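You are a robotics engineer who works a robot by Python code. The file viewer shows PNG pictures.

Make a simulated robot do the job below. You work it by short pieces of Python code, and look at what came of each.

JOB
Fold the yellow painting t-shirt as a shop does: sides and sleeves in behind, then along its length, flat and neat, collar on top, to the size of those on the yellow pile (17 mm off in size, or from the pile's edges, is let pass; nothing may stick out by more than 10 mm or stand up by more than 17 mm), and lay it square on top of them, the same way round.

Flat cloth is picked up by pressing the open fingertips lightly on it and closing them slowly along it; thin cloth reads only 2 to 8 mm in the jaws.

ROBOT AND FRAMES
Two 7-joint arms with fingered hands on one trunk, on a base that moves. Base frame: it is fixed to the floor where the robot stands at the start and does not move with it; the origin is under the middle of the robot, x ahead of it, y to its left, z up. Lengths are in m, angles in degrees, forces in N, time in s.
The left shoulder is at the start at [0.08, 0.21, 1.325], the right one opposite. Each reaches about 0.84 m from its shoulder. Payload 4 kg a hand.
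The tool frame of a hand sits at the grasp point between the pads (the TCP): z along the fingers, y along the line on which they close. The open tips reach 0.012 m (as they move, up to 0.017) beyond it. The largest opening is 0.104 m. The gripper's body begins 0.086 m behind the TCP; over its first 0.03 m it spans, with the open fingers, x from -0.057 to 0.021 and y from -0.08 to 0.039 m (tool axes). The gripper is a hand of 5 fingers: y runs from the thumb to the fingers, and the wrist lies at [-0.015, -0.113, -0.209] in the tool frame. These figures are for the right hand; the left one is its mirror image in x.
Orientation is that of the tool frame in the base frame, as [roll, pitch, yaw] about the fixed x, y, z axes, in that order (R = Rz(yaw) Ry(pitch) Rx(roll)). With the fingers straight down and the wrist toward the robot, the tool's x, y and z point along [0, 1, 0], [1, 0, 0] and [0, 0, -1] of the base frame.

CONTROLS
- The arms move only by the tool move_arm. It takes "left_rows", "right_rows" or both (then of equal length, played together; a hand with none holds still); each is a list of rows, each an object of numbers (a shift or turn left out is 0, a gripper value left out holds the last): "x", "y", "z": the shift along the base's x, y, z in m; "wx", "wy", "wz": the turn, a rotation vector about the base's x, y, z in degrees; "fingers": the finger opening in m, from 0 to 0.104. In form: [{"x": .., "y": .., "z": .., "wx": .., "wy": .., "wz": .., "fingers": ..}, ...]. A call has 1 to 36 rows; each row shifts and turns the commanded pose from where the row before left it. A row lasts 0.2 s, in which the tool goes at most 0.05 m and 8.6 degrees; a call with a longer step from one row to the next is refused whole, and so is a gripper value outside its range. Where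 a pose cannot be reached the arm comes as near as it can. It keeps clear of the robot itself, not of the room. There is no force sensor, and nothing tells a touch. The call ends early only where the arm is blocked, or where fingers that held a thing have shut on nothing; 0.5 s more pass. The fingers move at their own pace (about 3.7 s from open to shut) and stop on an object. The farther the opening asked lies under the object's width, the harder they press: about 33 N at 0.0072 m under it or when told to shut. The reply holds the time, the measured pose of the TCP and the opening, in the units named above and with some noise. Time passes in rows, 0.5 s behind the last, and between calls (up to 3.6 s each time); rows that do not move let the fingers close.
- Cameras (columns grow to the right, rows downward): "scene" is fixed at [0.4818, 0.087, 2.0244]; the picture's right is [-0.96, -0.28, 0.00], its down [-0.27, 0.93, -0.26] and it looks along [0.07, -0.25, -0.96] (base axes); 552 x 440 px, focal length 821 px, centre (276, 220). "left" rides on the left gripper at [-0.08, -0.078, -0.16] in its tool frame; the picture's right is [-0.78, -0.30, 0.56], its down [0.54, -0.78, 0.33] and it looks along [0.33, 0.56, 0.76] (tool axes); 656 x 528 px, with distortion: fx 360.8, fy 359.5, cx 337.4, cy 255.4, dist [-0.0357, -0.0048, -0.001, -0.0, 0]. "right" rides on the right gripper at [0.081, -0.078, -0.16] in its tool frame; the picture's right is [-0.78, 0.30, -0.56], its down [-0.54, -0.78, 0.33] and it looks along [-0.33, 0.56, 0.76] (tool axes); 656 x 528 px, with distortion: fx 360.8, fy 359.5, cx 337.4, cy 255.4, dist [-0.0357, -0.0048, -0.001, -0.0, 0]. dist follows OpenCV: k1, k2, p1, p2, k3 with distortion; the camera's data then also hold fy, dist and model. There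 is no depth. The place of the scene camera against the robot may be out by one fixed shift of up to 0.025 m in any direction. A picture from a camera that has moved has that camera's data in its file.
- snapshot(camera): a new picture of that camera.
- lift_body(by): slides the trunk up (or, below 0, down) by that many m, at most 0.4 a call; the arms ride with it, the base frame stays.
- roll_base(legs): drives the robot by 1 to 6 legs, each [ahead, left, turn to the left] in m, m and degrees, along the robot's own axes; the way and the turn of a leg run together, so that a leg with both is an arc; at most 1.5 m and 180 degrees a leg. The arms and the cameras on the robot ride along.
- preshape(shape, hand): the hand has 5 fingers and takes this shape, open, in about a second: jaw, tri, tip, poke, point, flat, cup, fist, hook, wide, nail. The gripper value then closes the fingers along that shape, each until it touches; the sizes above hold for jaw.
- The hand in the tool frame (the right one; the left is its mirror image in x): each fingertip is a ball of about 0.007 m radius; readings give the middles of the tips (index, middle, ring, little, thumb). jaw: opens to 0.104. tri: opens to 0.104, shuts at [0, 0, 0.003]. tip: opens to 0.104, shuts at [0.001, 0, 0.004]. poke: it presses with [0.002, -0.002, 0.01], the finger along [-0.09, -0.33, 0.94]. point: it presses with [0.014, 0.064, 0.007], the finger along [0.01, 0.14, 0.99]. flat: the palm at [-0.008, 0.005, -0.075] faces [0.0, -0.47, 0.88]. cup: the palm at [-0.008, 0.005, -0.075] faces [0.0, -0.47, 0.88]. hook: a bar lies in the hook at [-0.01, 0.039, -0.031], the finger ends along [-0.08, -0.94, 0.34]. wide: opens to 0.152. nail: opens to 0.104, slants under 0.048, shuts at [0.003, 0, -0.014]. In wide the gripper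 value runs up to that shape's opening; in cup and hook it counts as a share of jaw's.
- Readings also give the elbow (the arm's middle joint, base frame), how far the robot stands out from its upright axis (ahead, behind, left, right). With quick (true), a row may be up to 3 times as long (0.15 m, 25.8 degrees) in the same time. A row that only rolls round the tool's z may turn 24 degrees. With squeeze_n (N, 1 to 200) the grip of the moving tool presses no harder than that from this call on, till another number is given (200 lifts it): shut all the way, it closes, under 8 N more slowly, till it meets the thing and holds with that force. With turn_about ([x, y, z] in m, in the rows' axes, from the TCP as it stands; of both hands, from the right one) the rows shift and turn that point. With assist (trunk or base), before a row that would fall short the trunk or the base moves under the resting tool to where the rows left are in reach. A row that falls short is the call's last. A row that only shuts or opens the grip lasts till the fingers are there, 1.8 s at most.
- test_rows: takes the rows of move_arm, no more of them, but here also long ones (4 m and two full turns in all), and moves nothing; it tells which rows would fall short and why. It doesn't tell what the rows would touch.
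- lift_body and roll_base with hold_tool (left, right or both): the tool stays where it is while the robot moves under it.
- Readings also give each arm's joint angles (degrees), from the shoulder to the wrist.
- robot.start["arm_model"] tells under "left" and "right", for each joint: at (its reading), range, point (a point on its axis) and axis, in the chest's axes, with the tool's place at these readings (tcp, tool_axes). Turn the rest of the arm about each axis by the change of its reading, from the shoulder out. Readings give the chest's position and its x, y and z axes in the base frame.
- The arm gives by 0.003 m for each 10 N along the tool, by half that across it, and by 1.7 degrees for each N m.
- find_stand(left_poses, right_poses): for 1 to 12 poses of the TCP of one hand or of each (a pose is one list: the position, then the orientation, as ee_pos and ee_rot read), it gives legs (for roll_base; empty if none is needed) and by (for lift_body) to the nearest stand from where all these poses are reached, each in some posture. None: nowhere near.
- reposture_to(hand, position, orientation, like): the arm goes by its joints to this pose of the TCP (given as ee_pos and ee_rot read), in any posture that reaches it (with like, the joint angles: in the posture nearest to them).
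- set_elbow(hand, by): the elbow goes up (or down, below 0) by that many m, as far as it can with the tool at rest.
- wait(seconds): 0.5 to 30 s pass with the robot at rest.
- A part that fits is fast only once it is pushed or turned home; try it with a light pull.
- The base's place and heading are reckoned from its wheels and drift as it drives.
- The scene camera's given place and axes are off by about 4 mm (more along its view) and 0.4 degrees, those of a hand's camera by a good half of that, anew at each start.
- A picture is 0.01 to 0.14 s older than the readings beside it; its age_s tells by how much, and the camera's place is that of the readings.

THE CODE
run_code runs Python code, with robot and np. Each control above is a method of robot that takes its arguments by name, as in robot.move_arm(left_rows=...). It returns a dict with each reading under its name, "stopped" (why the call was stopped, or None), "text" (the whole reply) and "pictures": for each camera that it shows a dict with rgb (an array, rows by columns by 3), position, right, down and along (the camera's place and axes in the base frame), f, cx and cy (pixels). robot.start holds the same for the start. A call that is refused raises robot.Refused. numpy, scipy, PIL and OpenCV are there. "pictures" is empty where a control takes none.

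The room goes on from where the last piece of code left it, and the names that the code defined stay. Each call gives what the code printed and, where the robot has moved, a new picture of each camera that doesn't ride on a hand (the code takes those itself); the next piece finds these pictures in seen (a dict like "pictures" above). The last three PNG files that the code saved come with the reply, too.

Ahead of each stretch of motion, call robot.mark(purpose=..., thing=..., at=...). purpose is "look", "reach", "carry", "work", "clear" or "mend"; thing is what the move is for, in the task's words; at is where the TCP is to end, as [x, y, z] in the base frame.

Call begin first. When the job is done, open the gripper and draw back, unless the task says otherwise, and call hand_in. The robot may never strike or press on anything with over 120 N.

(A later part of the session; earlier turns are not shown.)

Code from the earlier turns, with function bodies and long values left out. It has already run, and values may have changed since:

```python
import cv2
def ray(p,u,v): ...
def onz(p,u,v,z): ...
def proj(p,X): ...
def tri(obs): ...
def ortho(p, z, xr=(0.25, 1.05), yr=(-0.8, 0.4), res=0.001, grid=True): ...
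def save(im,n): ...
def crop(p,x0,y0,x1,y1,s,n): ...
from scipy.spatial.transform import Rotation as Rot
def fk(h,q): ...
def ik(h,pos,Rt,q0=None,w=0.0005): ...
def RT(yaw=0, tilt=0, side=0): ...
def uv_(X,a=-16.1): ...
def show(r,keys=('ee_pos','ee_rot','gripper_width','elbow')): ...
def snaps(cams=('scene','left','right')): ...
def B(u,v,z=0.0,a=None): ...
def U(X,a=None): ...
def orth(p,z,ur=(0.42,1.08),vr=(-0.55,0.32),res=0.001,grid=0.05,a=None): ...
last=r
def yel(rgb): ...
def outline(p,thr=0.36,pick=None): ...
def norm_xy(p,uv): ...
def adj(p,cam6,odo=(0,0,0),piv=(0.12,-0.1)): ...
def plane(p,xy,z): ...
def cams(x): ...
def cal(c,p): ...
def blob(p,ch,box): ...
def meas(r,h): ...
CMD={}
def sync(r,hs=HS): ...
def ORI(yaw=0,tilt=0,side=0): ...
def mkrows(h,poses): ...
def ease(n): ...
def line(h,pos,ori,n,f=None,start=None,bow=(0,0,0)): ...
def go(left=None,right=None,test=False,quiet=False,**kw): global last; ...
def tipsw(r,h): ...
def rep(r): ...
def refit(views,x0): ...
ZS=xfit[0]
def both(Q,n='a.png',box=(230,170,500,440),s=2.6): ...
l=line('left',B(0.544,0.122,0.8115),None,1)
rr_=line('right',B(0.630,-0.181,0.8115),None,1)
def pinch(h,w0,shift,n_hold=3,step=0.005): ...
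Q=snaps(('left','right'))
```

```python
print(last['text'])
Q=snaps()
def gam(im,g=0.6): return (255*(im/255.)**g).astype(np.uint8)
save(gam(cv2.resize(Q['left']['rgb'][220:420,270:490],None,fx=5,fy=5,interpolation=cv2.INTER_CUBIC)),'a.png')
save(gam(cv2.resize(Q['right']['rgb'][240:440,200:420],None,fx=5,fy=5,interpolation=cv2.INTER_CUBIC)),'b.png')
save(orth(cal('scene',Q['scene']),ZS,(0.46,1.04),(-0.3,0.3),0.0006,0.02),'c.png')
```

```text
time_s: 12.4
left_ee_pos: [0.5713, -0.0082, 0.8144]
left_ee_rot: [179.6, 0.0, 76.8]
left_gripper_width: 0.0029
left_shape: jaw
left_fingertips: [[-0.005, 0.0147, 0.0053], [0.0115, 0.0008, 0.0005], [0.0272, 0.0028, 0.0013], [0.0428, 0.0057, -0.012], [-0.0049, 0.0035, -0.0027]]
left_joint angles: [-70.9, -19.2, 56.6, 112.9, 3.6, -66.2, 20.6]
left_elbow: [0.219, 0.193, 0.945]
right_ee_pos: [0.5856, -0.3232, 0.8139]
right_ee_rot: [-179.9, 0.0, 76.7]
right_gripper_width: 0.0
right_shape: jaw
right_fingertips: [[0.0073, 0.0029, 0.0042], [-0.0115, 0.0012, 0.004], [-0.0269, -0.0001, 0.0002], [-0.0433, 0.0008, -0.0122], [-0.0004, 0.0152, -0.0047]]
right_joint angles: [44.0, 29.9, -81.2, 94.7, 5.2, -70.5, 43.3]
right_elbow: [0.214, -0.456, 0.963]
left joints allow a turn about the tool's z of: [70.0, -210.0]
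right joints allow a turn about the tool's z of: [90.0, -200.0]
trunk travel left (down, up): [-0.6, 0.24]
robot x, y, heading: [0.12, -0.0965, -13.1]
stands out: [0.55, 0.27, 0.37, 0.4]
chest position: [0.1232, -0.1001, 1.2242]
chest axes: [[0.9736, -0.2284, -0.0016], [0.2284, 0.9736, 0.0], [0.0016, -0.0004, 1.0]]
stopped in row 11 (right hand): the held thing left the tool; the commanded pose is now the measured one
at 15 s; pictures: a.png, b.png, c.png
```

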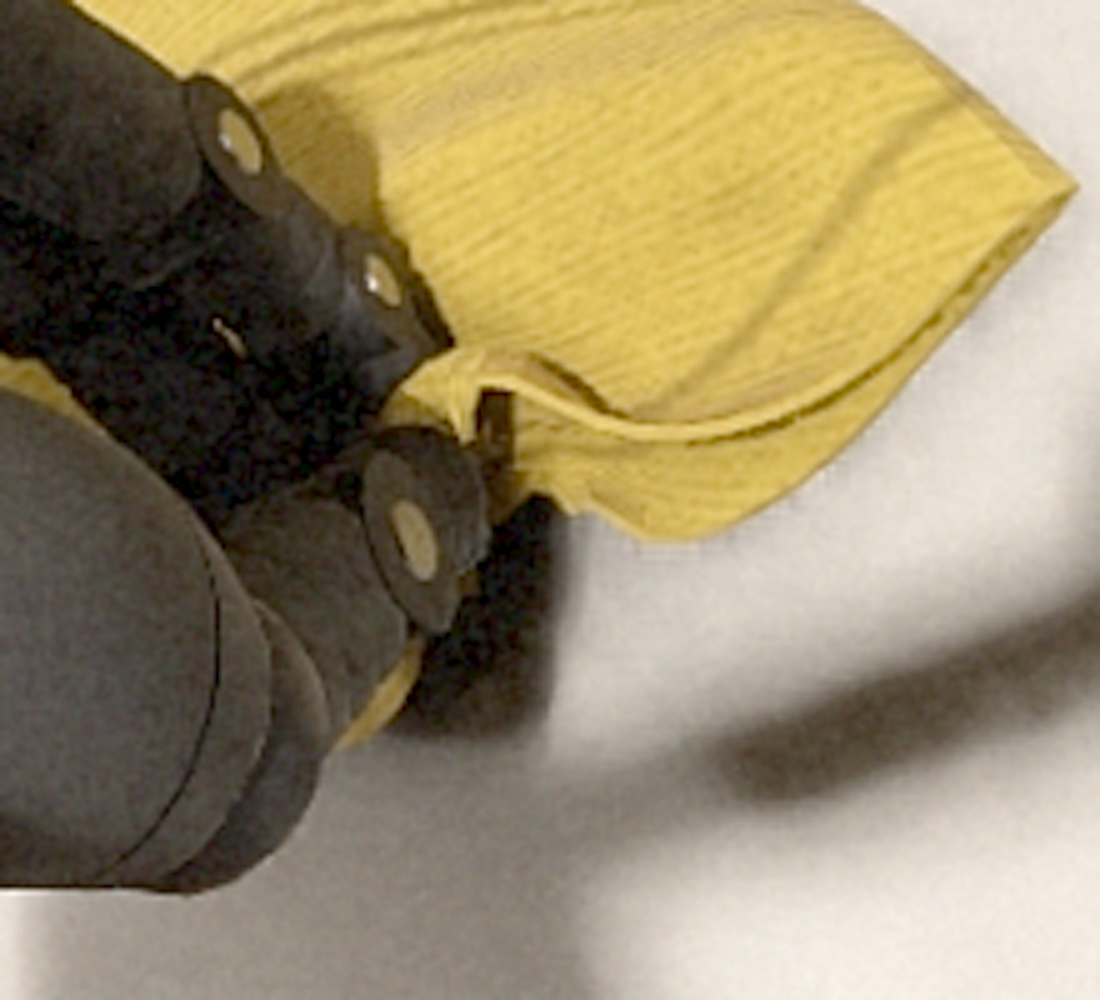

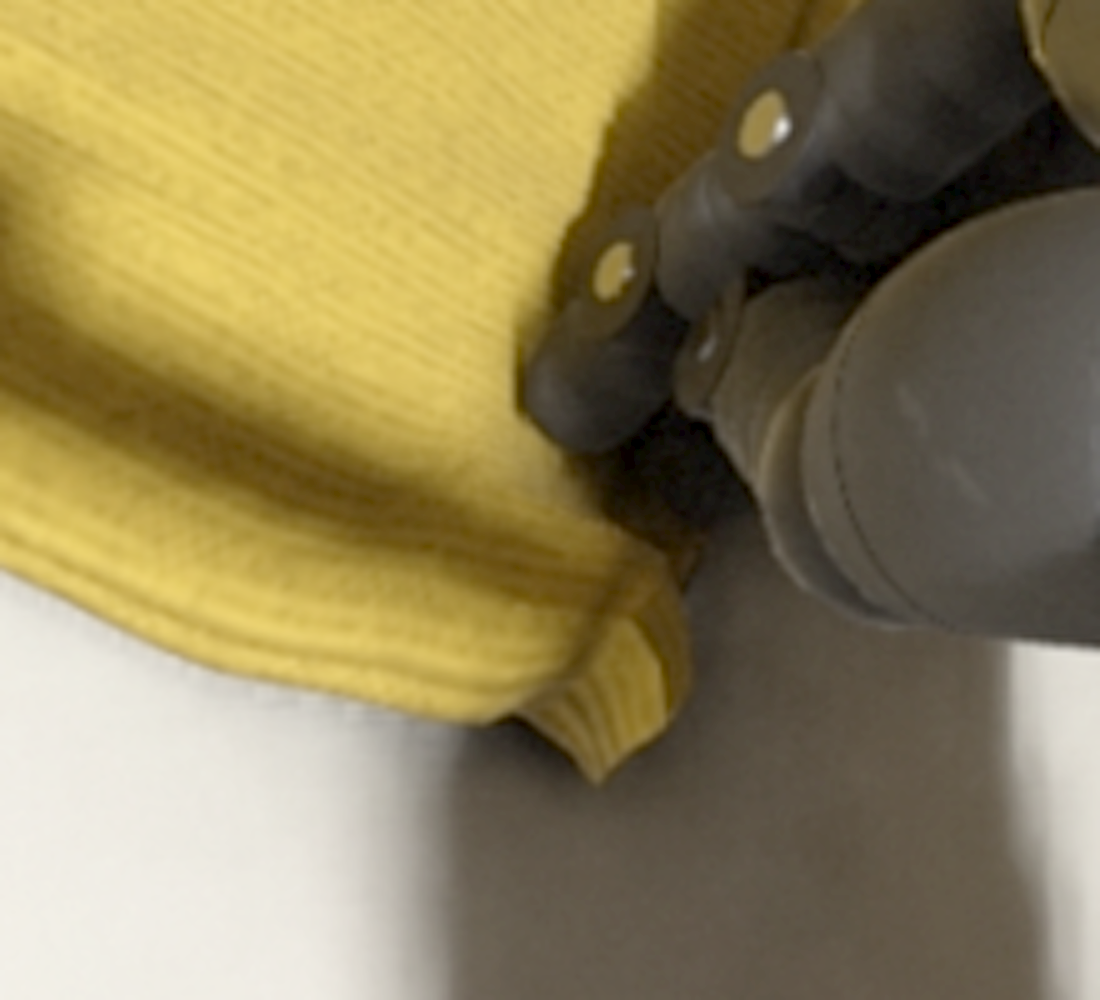

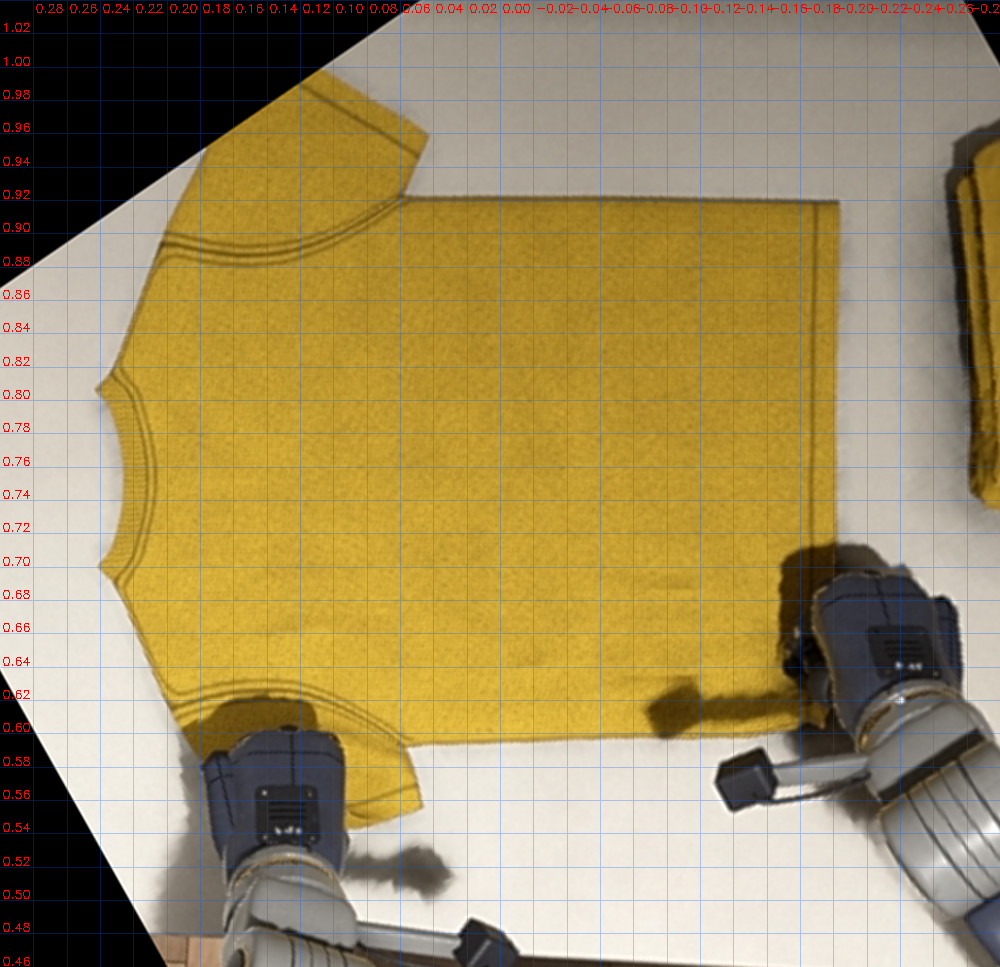

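```python
sync(last)
robot.mark(purpose='mend',thing='near hem corner of the t-shirt',at=B(0.622,-0.178,0.8125).tolist())
p,R_=CMD['right']
ps=[(p+[0,0,0.008],R_,None)]+line('right',B(0.622,-0.178,0.828),ORI(0,3),7,0.04,start=(p+[0,0,0.008],R_))
r=go(None,ps)
Q=snaps(('left','right')); both(Q)
save(orth(cal('right',Q['right']),ZS,(0.55,0.72),(-0.24,-0.05),0.00025,0.01),'b.png')
```

```text
stopped None t 16.4 out [0.54, 0.27, 0.37, 0.39] chest z 1.2243
  left uvz [0.5576 0.1234 0.8148] err mm [-0.3 -0.1  0.4] rot err [-0.1  0.  -0. ] w 0.0013 elb [0.17 0.24 0.94]
     tips [[-0.0067, 0.0158, 0.005], [0.0098, -0.0011, 0.0004], [0.0265, 0.0024, 0.0006], [0.0434, 0.0049, -0.0115], [-0.0058, 0.0026, -0.0017]] low [0.8029 0.8074 0.8072 0.8193 0.8095]
  right uvz [ 0.6212 -0.1779  0.8277] err mm [-0.8  0.1 -0.3] rot err [ 0.1 -0.1  0.1] w 0.039 elb [ 0.28 -0.39  0.95]
     tips [[0.0058, 0.027, 0.0038], [-0.0118, 0.0267, 0.0024], [-0.0278, 0.0281, -0.0002], [-0.0423, 0.0302, -0.0115], [-0.0002, -0.0287, 0.0025]] low [0.8184 0.8197 0.8224 0.8337 0.8167]
at 16 s; pictures: scene, a.png, b.png
```

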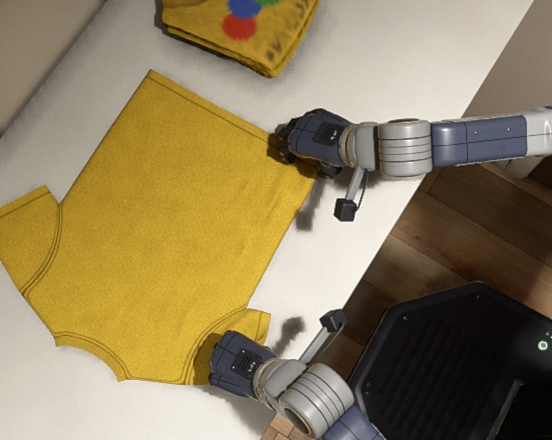

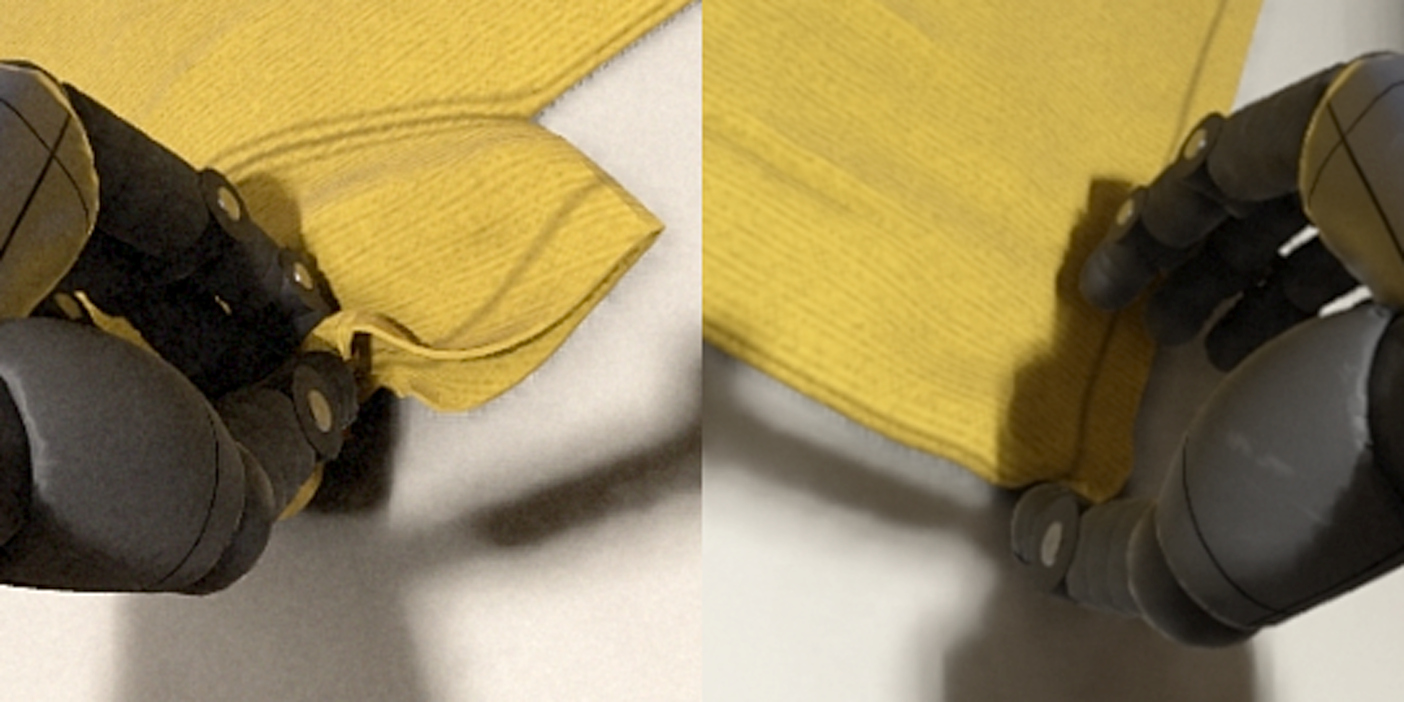

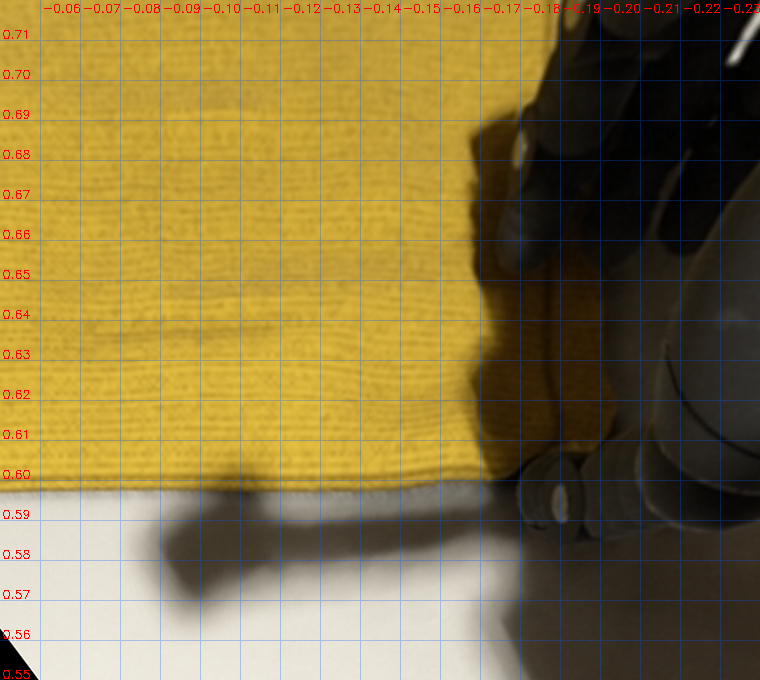

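```python
def hold(h,n): return [(CMD[h][0],CMD[h][1],None)]*n
ps=line('right',B(0.634,-0.173,0.8120),ORI(0,1.5),4)
r=go(hold('left',4),ps,squeeze_n=7)
def pinch(h,w0,w1,frac=0.5,tilt=3.0,step=0.0035,rep_=1,dz=0):
    p,R_=CMD[h]; n=int(np.floor((w0-w1)/step+1e-6)); ws=np.linspace(w0,w1,n+1)[1:]
    d=R_.apply([0,1,0]); d[2]=0; d/=np.linalg.norm(d); ax=np.cross(d,[0,0,1.]); out=[]
    for i,w in enumerate(ws):
        for k in range(rep_):
            t=(i+(k+1)/rep_)/n
            out.append((p+d*frac*(w0-w1)*t+[0,0,dz*t],Rot.from_rotvec(ax*np.radians(tilt*t))*R_,float(w)))
    return out
r=go(None,pinch('right',0.04,0.011,tilt=2.5,rep_=2))
Q=snaps(('left','right')); both(Q)
```

```text
stopped None t 17.7 out [0.56, 0.27, 0.37, 0.39] chest z 1.2244
  left uvz [0.5575 0.1235 0.8153] err mm [-0.3  0.   0.9] rot err [-0.  -0.1 -0. ] w 0.0 elb [0.17 0.24 0.94]
     tips [[-0.0066, 0.0138, 0.0059], [0.0107, 0.0007, 0.0015], [0.0265, 0.0024, 0.0006], [0.0434, 0.0028, -0.0121], [-0.005, 0.0017, 0.0]] low [0.8025 0.8068 0.8077 0.8204 0.8083]
  right uvz [ 0.6334 -0.173   0.8133] err mm [-0.6 -0.   1.3] rot err [ 0.  -0.4  0.1] w 0.0395 elb [ 0.3  -0.39  0.95]
     tips [[0.0058, 0.027, 0.0038], [-0.0118, 0.0267, 0.0024], [-0.0278, 0.0281, -0.0002], [-0.0423, 0.0302, -0.0115], [-0.0008, -0.028, 0.003]] low [0.8034 0.8048 0.8074 0.8187 0.8024]
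stopped None t 21.2 out [0.56, 0.27, 0.37, 0.39] chest z 1.2245
  left uvz [0.5577 0.1231 0.8154] err mm [-0.1 -0.3  1. ] rot err [-0.1 -0.1  0. ] w 0.0 elb [0.17 0.24 0.94]
     tips [[-0.006, 0.0145, 0.0065], [0.0105, 0.001, 0.0021], [0.0262, 0.0015, 0.0014], [0.0434, 0.0028, -0.0121], [-0.0042, 0.0016, 0.0]] low [0.802  0.8063 0.807  0.8204 0.8084]
  right uvz [ 0.648  -0.1721  0.8116] err mm [-0.5  0.9 -0.4] rot err [ 0.1 -0.2  0.1] w 0.0159 elb [ 0.3  -0.39  0.96]
     tips [[0.006, 0.0114, 0.0029], [-0.0106, 0.0135, 0.0028], [-0.0266, 0.0105, -0.0001], [-0.0429, 0.0118, -0.0117], [0.0004, -0.0078, 0.0014]] low [0.8026 0.8028 0.8054 0.817  0.8026]
at 21 s; pictures: scene, a.png
```

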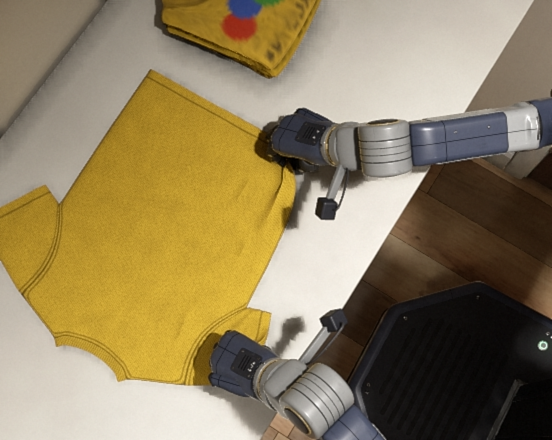

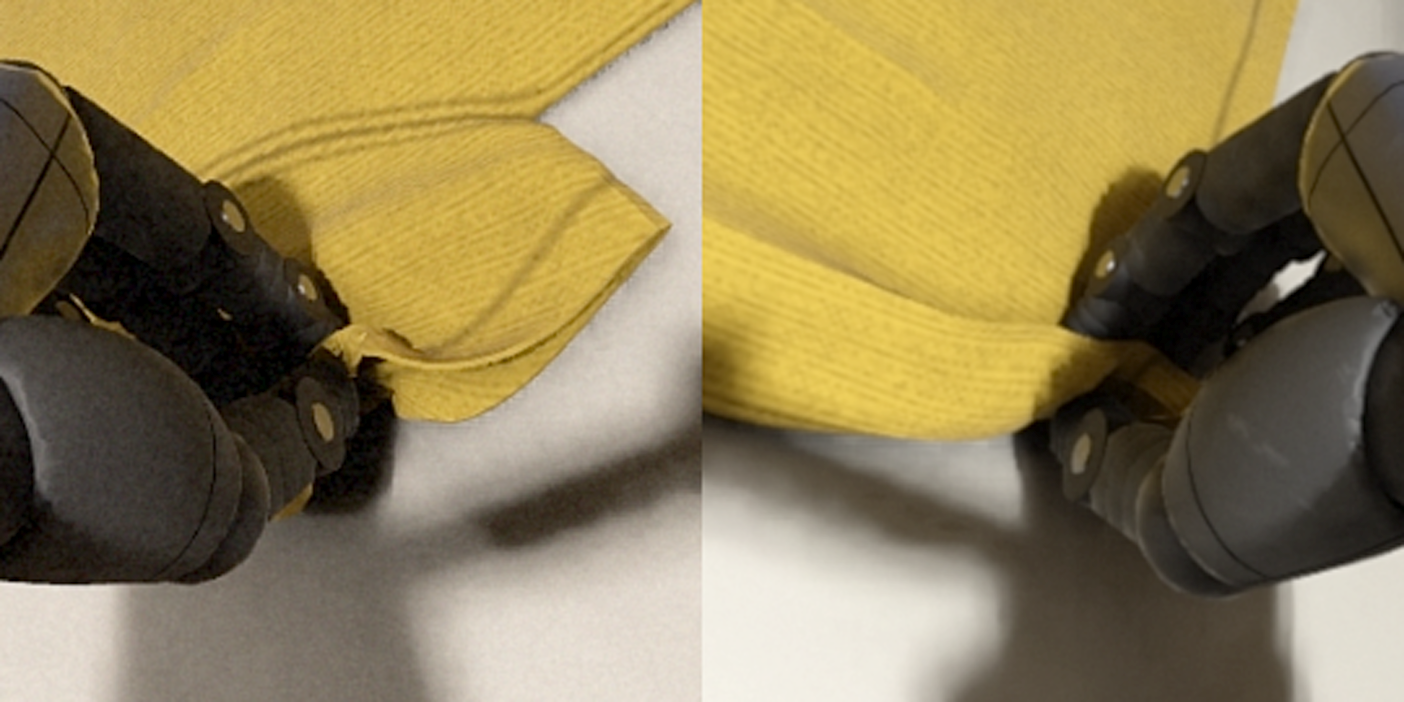

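```python
p,R_=CMD['right']
ps=[(p+B(0.001,0,-0.0005),R_,0.007),(p+B(0.002,0,-0.001),R_,0.007),(p+B(0.003,0,-0.001),R_,0.003),(p+B(0.003,0,-0.001),R_,0.003),(p+B(0.003,0,-0.001),R_,0.003)]
r=go(None,ps)
Q=snaps(('left','right')); both(Q)
```

```text
stopped None t 22.6 out [0.56, 0.27, 0.37, 0.39] chest z 1.2245
  left uvz [0.5576 0.1231 0.8154] err mm [-0.2 -0.4  1. ] rot err [-0.1 -0.1  0. ] w 0.0 elb [0.17 0.24 0.94]
     tips [[-0.006, 0.0145, 0.0065], [0.0105, 0.001, 0.0021], [0.0262, 0.0015, 0.0014], [0.0434, 0.0028, -0.0121], [-0.0042, 0.0016, 0.0]] low [0.802  0.8063 0.807  0.8204 0.8084]
  right uvz [ 0.6508 -0.1725  0.8115] err mm [-0.7  0.5  0.5] rot err [ 0.1 -0.2  0.1] w 0.0138 elb [ 0.3  -0.39  0.96]
     tips [[0.006, 0.0114, 0.0029], [-0.0106, 0.0135, 0.0028], [-0.0266, 0.0105, -0.0001], [-0.0429, 0.0118, -0.0117], [0.0004, -0.0078, 0.0014]] low [0.8025 0.8027 0.8053 0.8169 0.8025]
at 23 s; pictures: scene, a.png
```

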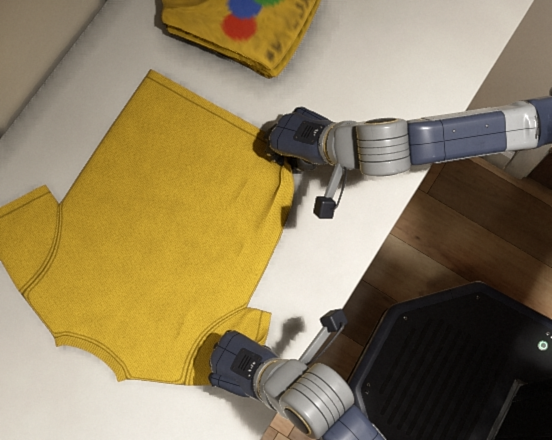

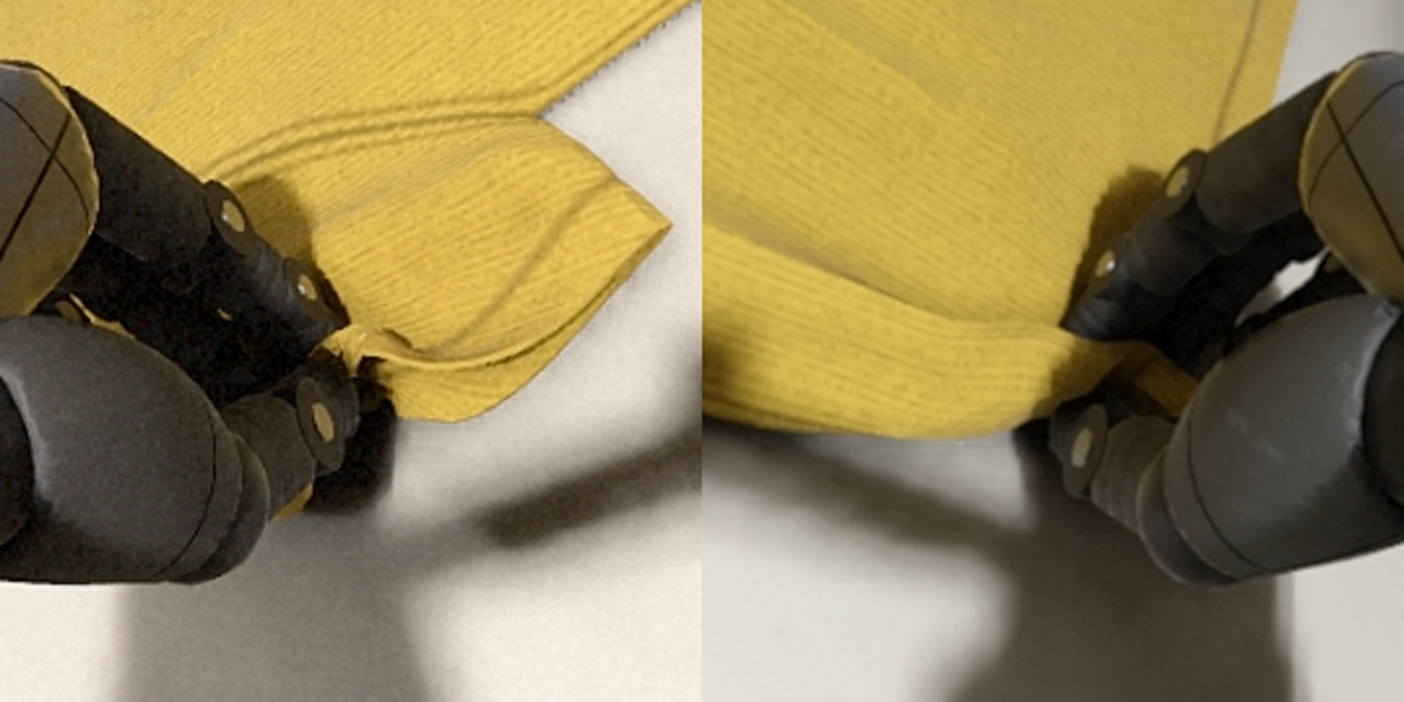

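```python
robot.mark(purpose='mend',thing='near hem corner of the t-shirt',at=B(0.611,-0.176,0.812).tolist())
p,R_=CMD['right']; ps=[]
for i,w in enumerate(np.linspace(0.014,0.052,8)):
    t=(i+1)/8
    ps.append((p+B(-0.022*t,-0.002*t,0.0005*t),ORI(0,4-1.5*t),float(w)))
ps.append(ps[-1])
q=ps[-1]
ps+=[(q[0]+[0,0,0.008],q[1],0.052)]
ps+=line('right',B(0.611,-0.177,0.824),ORI(0,2),5,0.024,start=ps[-1])
l=hold('left',len(ps)-5)+line('left',CMD['left'][0]+B(0.005,0,0.022),None,5)
r=go(l,ps)
Q=snaps(('left','right')); both(Q)
save(orth(cal('right',Q['right']),ZS,(0.55,0.72),(-0.24,-0.05),0.00025,0.01),'b.png')
```

```text
stopped None t 26.1 out [0.53, 0.27, 0.35, 0.39] chest z 1.2247
  left uvz [0.562  0.1232 0.8358] err mm [-0.8 -0.2 -0.6] rot err [ 0.   0.1 -0. ] w 0.0 elb [0.18 0.22 0.94]
     tips [[-0.006, 0.0145, 0.0065], [0.0105, 0.001, 0.0021], [0.0262, 0.0015, 0.0014], [0.0434, 0.0028, -0.0121], [-0.0042, 0.0016, 0.0]] low [0.8224 0.8267 0.8274 0.8409 0.8288]
  right uvz [ 0.6108 -0.1766  0.824 ] err mm [-0.2  0.4  0. ] rot err [ 0.1 -0.2 -0. ] w 0.0231 elb [ 0.27 -0.39  0.95]
     tips [[0.0059, 0.0188, 0.0039], [-0.0113, 0.0196, 0.0046], [-0.0273, 0.0183, -0.0002], [-0.0416, 0.021, -0.012], [-0.0005, -0.0198, 0.0027]] low [0.8138 0.8131 0.8179 0.8297 0.8135]
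at 26 s; pictures: scene, a.png, b.png
```

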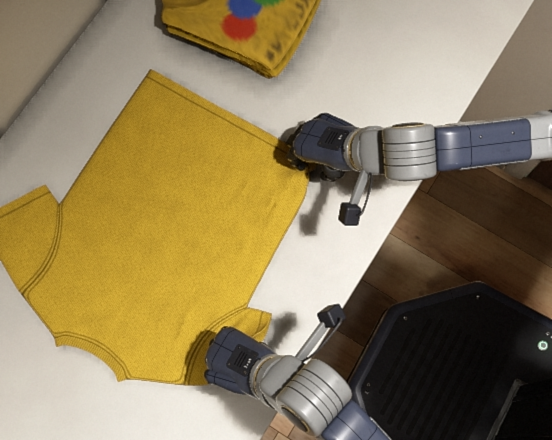

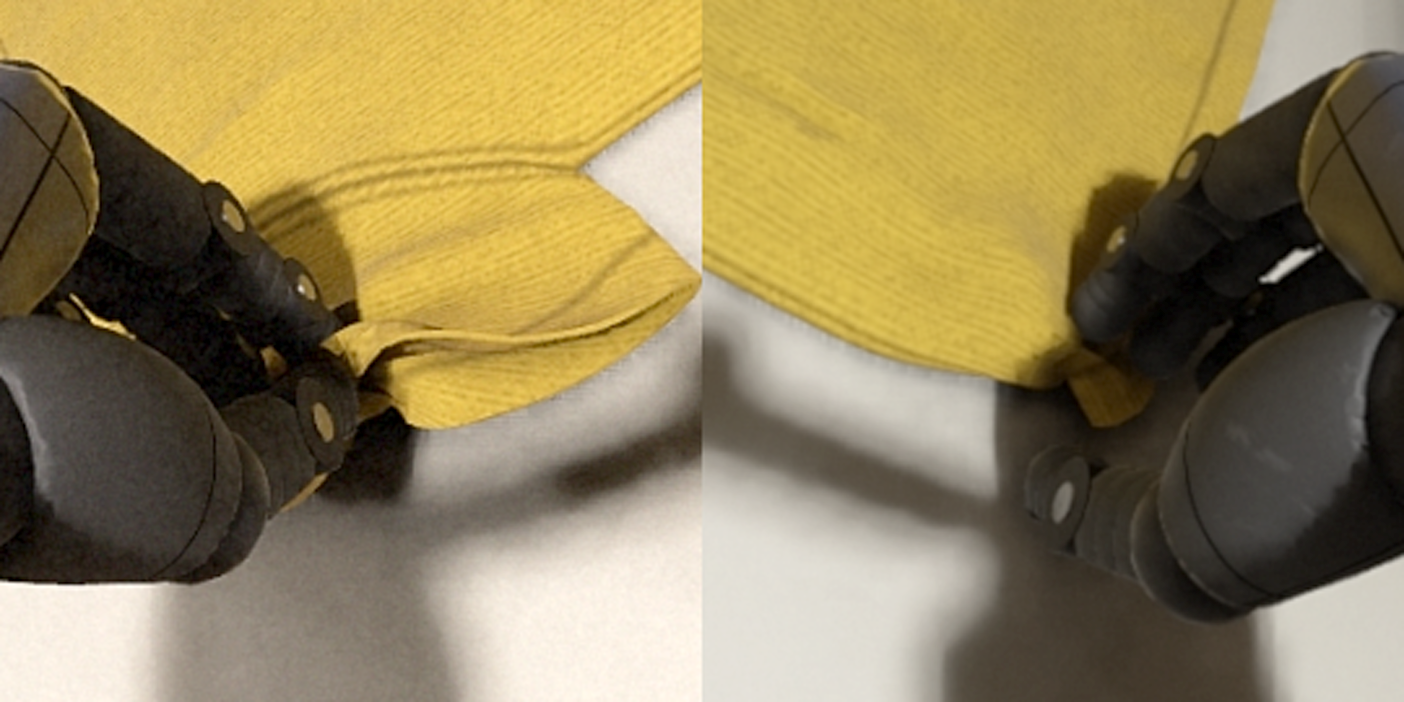

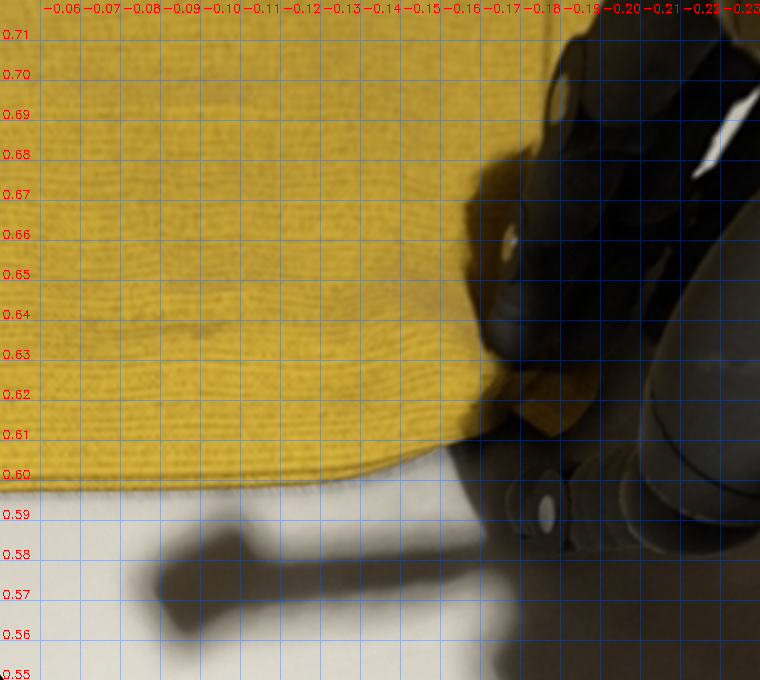

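```python
Q=snaps()
save(gam(cv2.resize(Q['right']['rgb'][230:400,220:400],None,fx=6,fy=6,interpolation=cv2.INTER_CUBIC),0.55),'a.png')
save(gam(Q['left']['rgb'],0.8),'b.png')
crop(Q['scene'],240,100,380,240,7,'c.png');
```

```text
at 26 s; pictures: a.png, b.png, c.png
```

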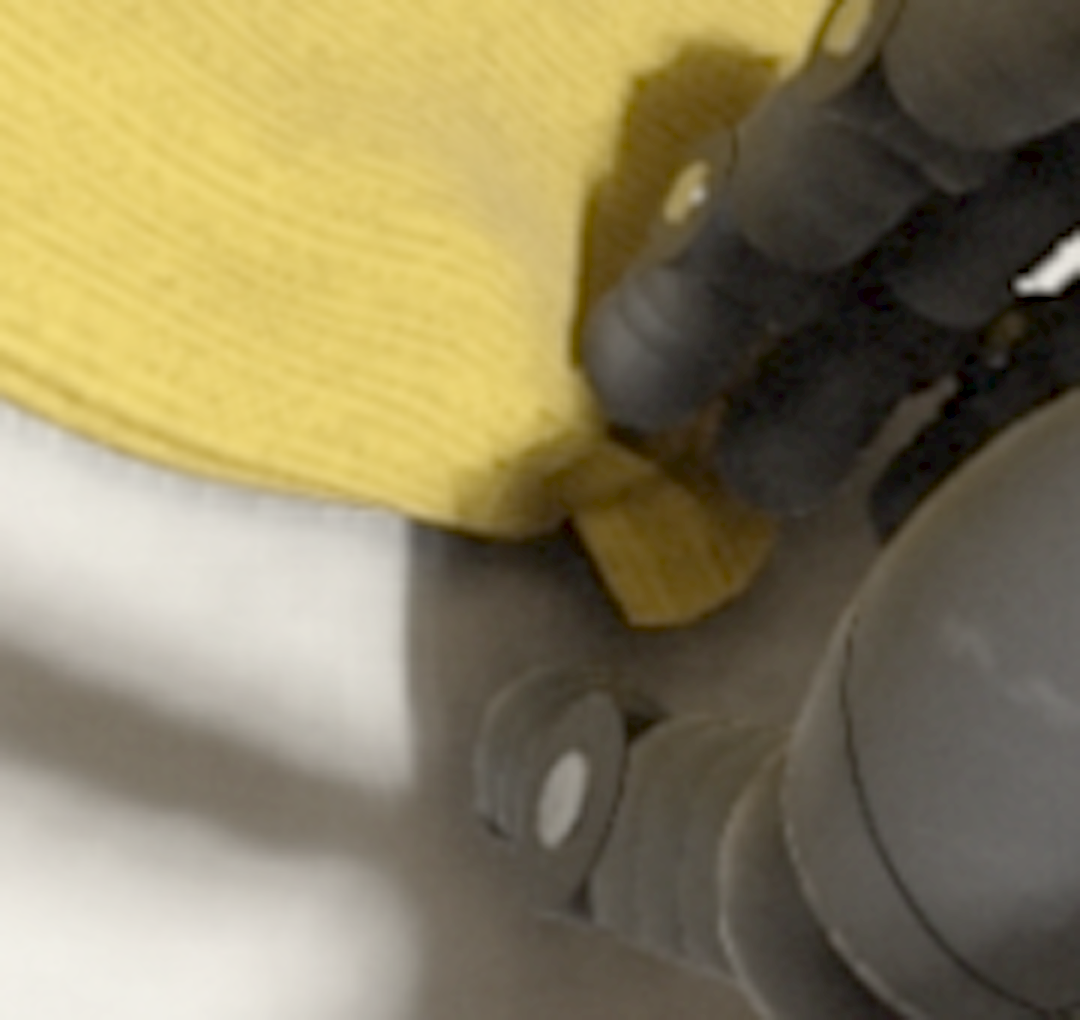

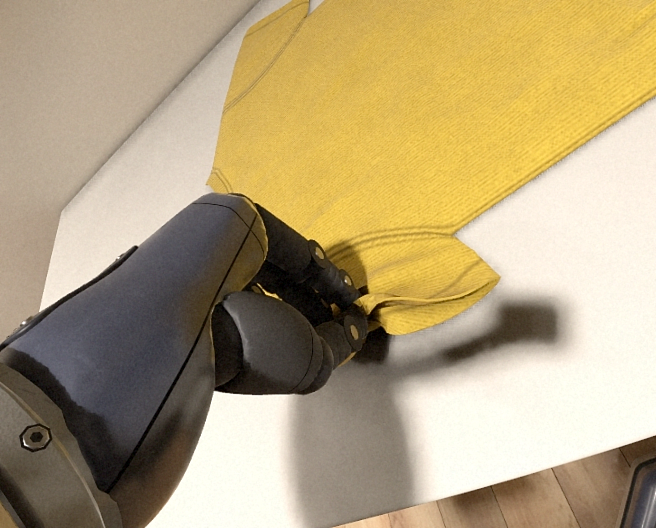

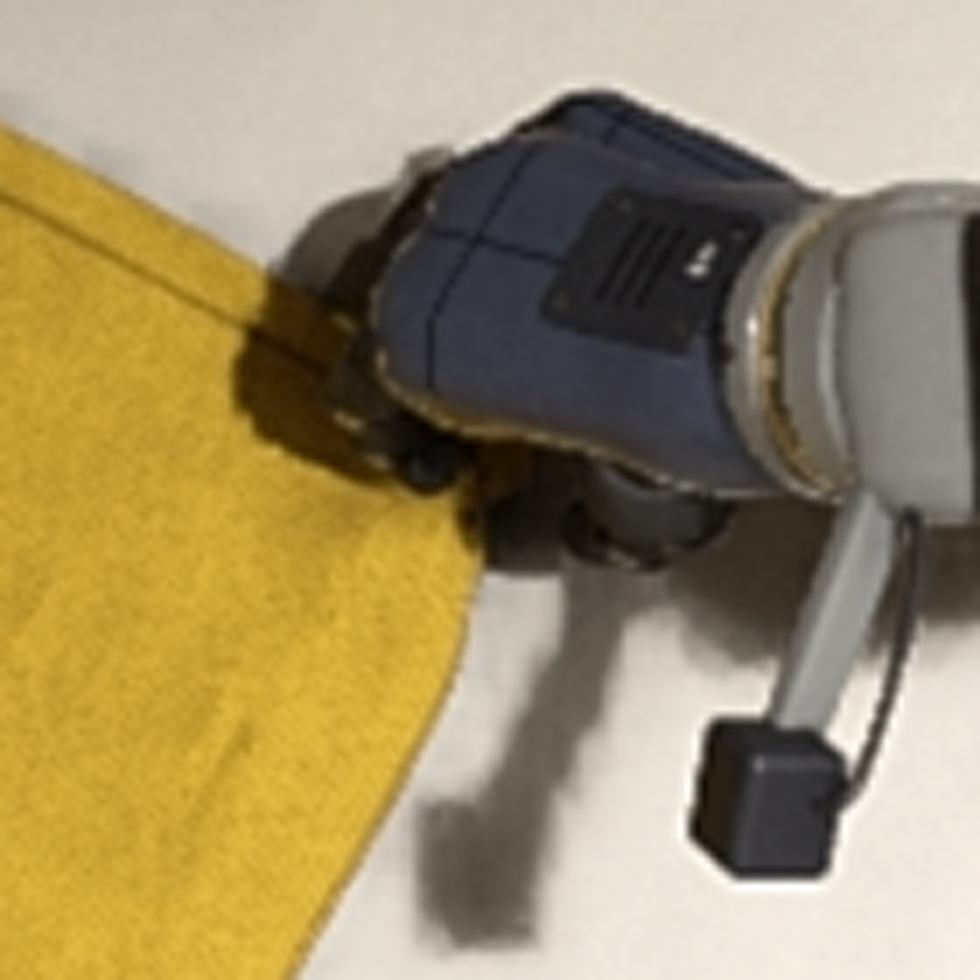

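```python
Qa=Q
p,R_=CMD['right']
r=go(None,[(p+B(0.003,0,0.007),R_,None),(p+B(0.009,0,0.010),R_,None),(p+B(0.012,0,0.009),R_,None)])
Q=snaps()
save(gam(cv2.resize(Q['right']['rgb'][230:400,220:400],None,fx=6,fy=6,interpolation=cv2.INTER_CUBIC),0.55),'a.png')
save(gam(orth(cal('right',Q['right']),ZS,(0.55,0.72),(-0.24,-0.05),0.00025,0.01),0.7),'b.png')
```

```text
stopped None t 27.0 out [0.54, 0.27, 0.35, 0.39] chest z 1.2247
  left uvz [0.5622 0.1233 0.8355] err mm [-0.7 -0.1 -0.9] rot err [0.  0.1 0.1] w 0.0 elb [0.18 0.22 0.94]
     tips [[-0.006, 0.0145, 0.0065], [0.0105, 0.001, 0.0021], [0.0262, 0.0015, 0.0014], [0.0434, 0.0028, -0.0121], [-0.0042, 0.0016, 0.0]] low [0.8221 0.8264 0.8271 0.8406 0.8285]
  right uvz [ 0.6225 -0.176   0.8327] err mm [-0.5  1.  -0.3] rot err [ 0.1 -0.1  0.1] w 0.0237 elb [ 0.29 -0.39  0.95]
     tips [[0.0059, 0.0188, 0.0039], [-0.0106, 0.0196, 0.0042], [-0.0272, 0.0198, -0.0009], [-0.0416, 0.021, -0.012], [-0.0005, -0.0198, 0.0027]] low [0.8225 0.8222 0.8273 0.8384 0.8223]
at 27 s; pictures: scene, a.png, b.png
```

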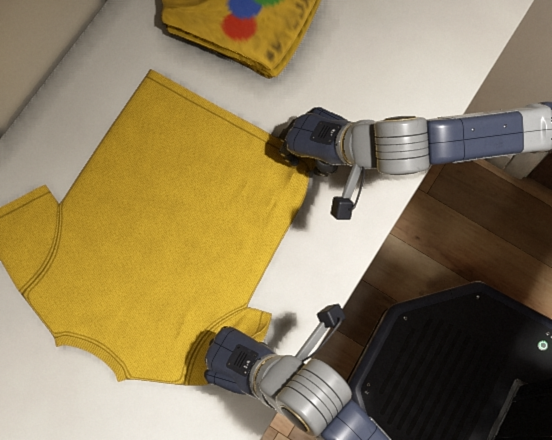

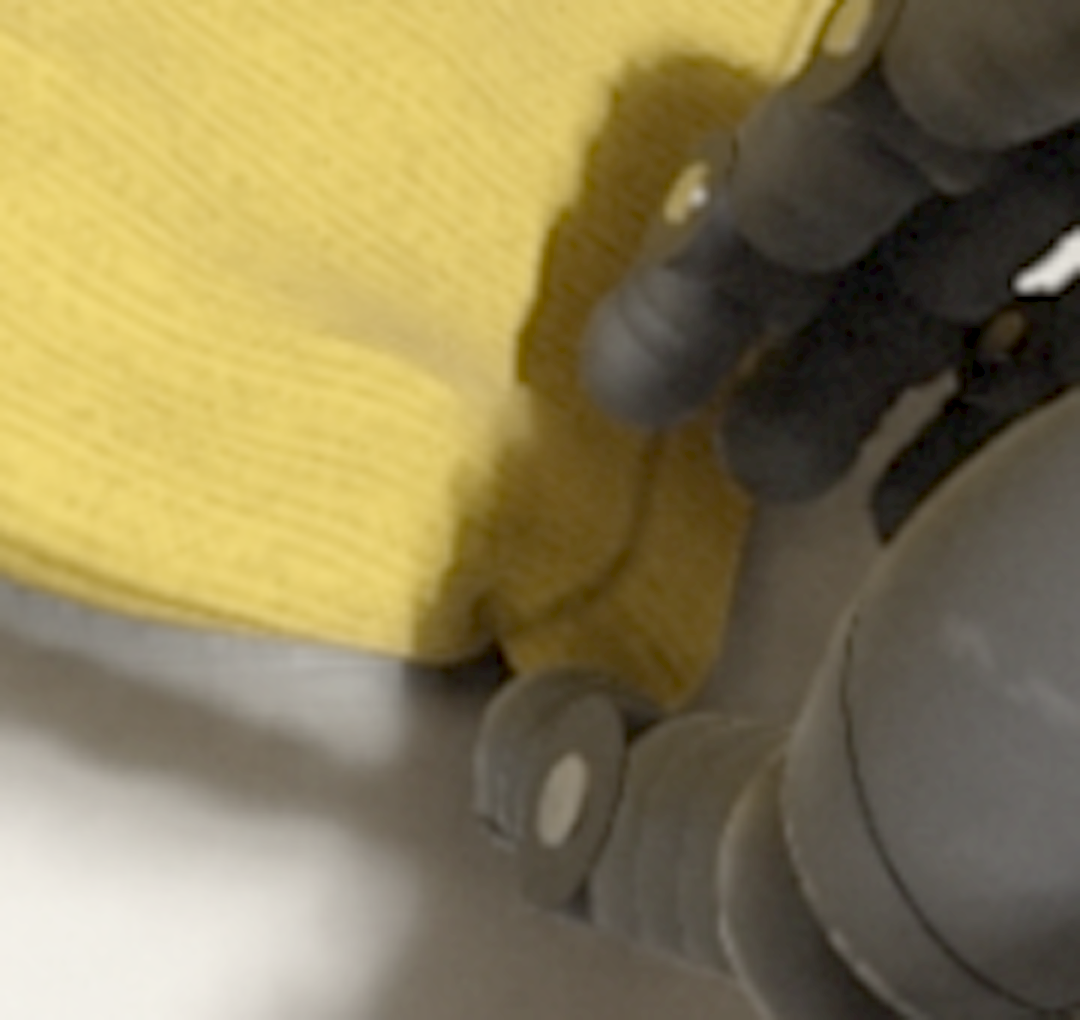

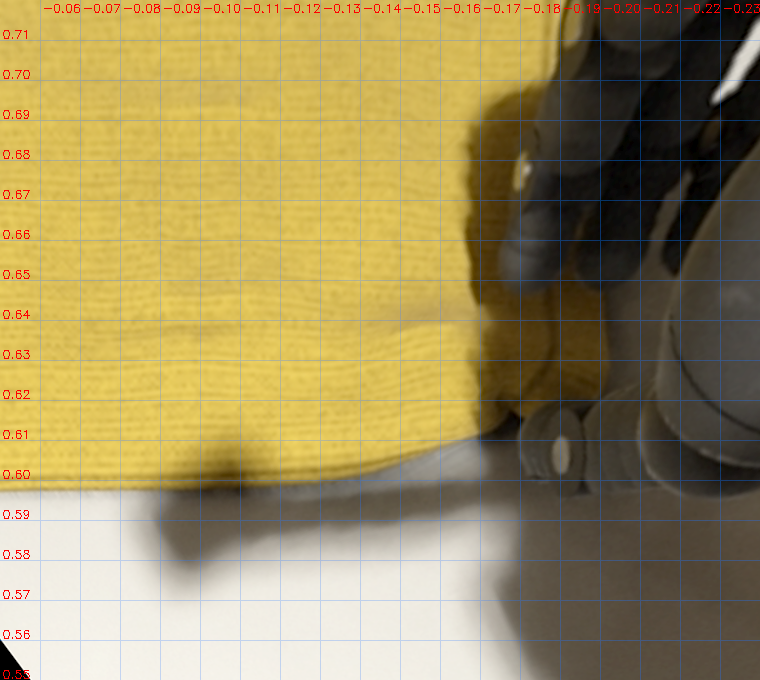

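```python
r=go(None,line('right',B(0.623,-0.176,0.8118),ORI(0,2),4),quiet=True)
ps=pinch('right',0.024,0.003,frac=0.3,tilt=2.5,rep_=2,dz=-0.001)
ps+= [ps[-1]]*2
r=go(None,ps)
Q=snaps(('left','right')); both(Q)
```

```text
stopped None t 31.0 out [0.54, 0.27, 0.35, 0.38] chest z 1.2247
  left uvz [0.562  0.1234 0.8355] err mm [-0.9 -0.1 -0.9] rot err [0.  0.1 0.1] w 0.0 elb [0.18 0.22 0.94]
     tips [[-0.006, 0.0145, 0.0065], [0.0105, 0.001, 0.0021], [0.0262, 0.0015, 0.0014], [0.0434, 0.0028, -0.0121], [-0.0042, 0.0016, 0.0]] low [0.8221 0.8264 0.8271 0.8406 0.8285]
  right uvz [ 0.6285 -0.1751  0.8118] err mm [-0.8  0.9  1. ] rot err [ 0.2 -0.   0.1] w 0.0101 elb [ 0.28 -0.38  0.95]
     tips [[0.0063, 0.0093, 0.0035], [-0.0103, 0.0117, 0.0034], [-0.0277, 0.0067, -0.0002], [-0.0436, 0.009, -0.0128], [0.0005, -0.0059, 0.0007]] low [0.8021 0.8023 0.8054 0.8181 0.8036]
at 31 s; pictures: scene, a.png
```

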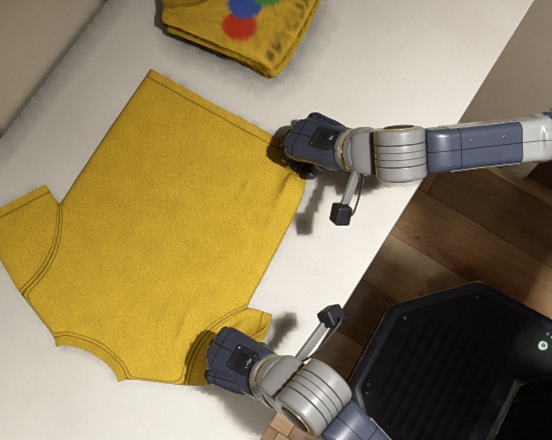

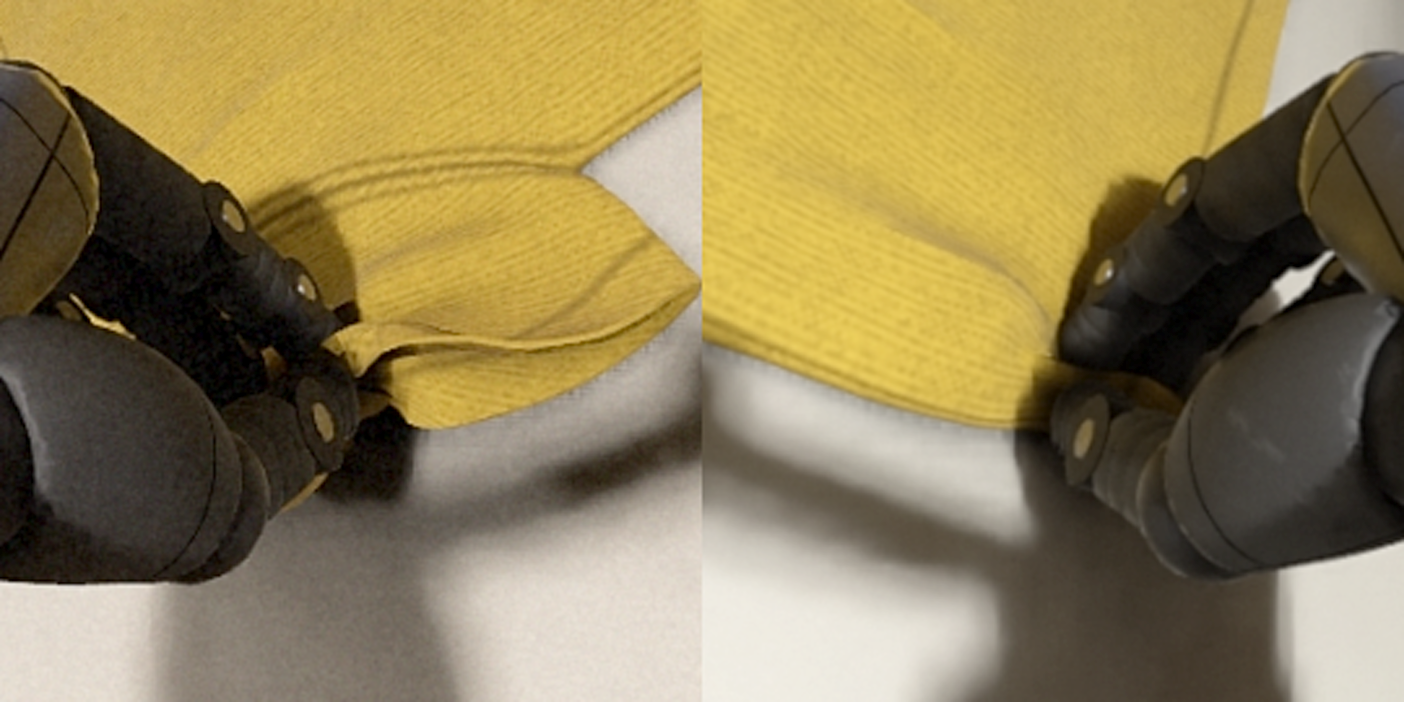

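```python
def arc(h,uc,rad_u,rad_z,th0,th1,n,z0=0.808,v1=None,ori=None,blend=0.4):
    p,R_=CMD[h]; pu=U(p); out=[]
    def pt(th): return np.array([uc-rad_u*np.cos(np.radians(th)),0,z0+rad_z*np.sin(np.radians(th))])
    off=pu-pt(th0); off[1]=0
    w=np.zeros(3) if ori is None else (ori*R_.inv()).as_rotvec()
    for t in ease(n):
        q=pt(th0+(th1-th0)*t)+off*max(0,1-t/blend); v=pu[1] if v1 is None else pu[1]+(v1-pu[1])*t
        out.append((B(q[0],v,q[2]),Rot.from_rotvec(w*t)*R_,None))
    return out
robot.mark(purpose='work',thing='near side and sleeve of the t-shirt',at=B(0.775,0.123,0.83).tolist())
l=arc('left',0.657,0.102,0.108,16,90,10); rr_=arc('right',0.664,0.036,0.040,6,90,10,ori=ORI(0,0))
r=go(l,rr_)
Q=snaps(); save(gam(np.hstack([Q['left']['rgb'],Q['right']['rgb']]),0.8),'a.png')
save(orth(cal('scene',Q['scene']),ZS,(0.46,1.04),(-0.3,0.3),0.0006,0.02),'c.png')
```

```text
stopped None t 33.5 out [0.57, 0.27, 0.3, 0.4] chest z 1.224
  left uvz [0.6569 0.1232 0.9161] err mm [-0.1 -0.2  0.1] rot err [0.1 0.2 0.1] w 0.0 elb [0.32 0.01 0.97]
     tips [[-0.006, 0.0145, 0.0065], [0.0105, 0.001, 0.0021], [0.0262, 0.0015, 0.0014], [0.0434, 0.0028, -0.0121], [-0.0042, 0.0016, 0.0]] low [0.9026 0.907  0.9078 0.9213 0.9091]
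  right uvz [ 0.6638 -0.1756  0.8478] err mm [-0.2  0.4 -0.2] rot err [ 0.1 -0.2 -0. ] w 0.0044 elb [ 0.34 -0.4   0.98]
     tips [[0.0063, 0.0103, 0.0045], [-0.0111, 0.0103, 0.0045], [-0.027, 0.0047, 0.0002], [-0.0419, 0.0061, -0.0114], [0.0005, -0.0047, 0.0017]] low [0.8364 0.8363 0.8405 0.8521 0.8391]
at 34 s; pictures: scene, a.png, c.png
```

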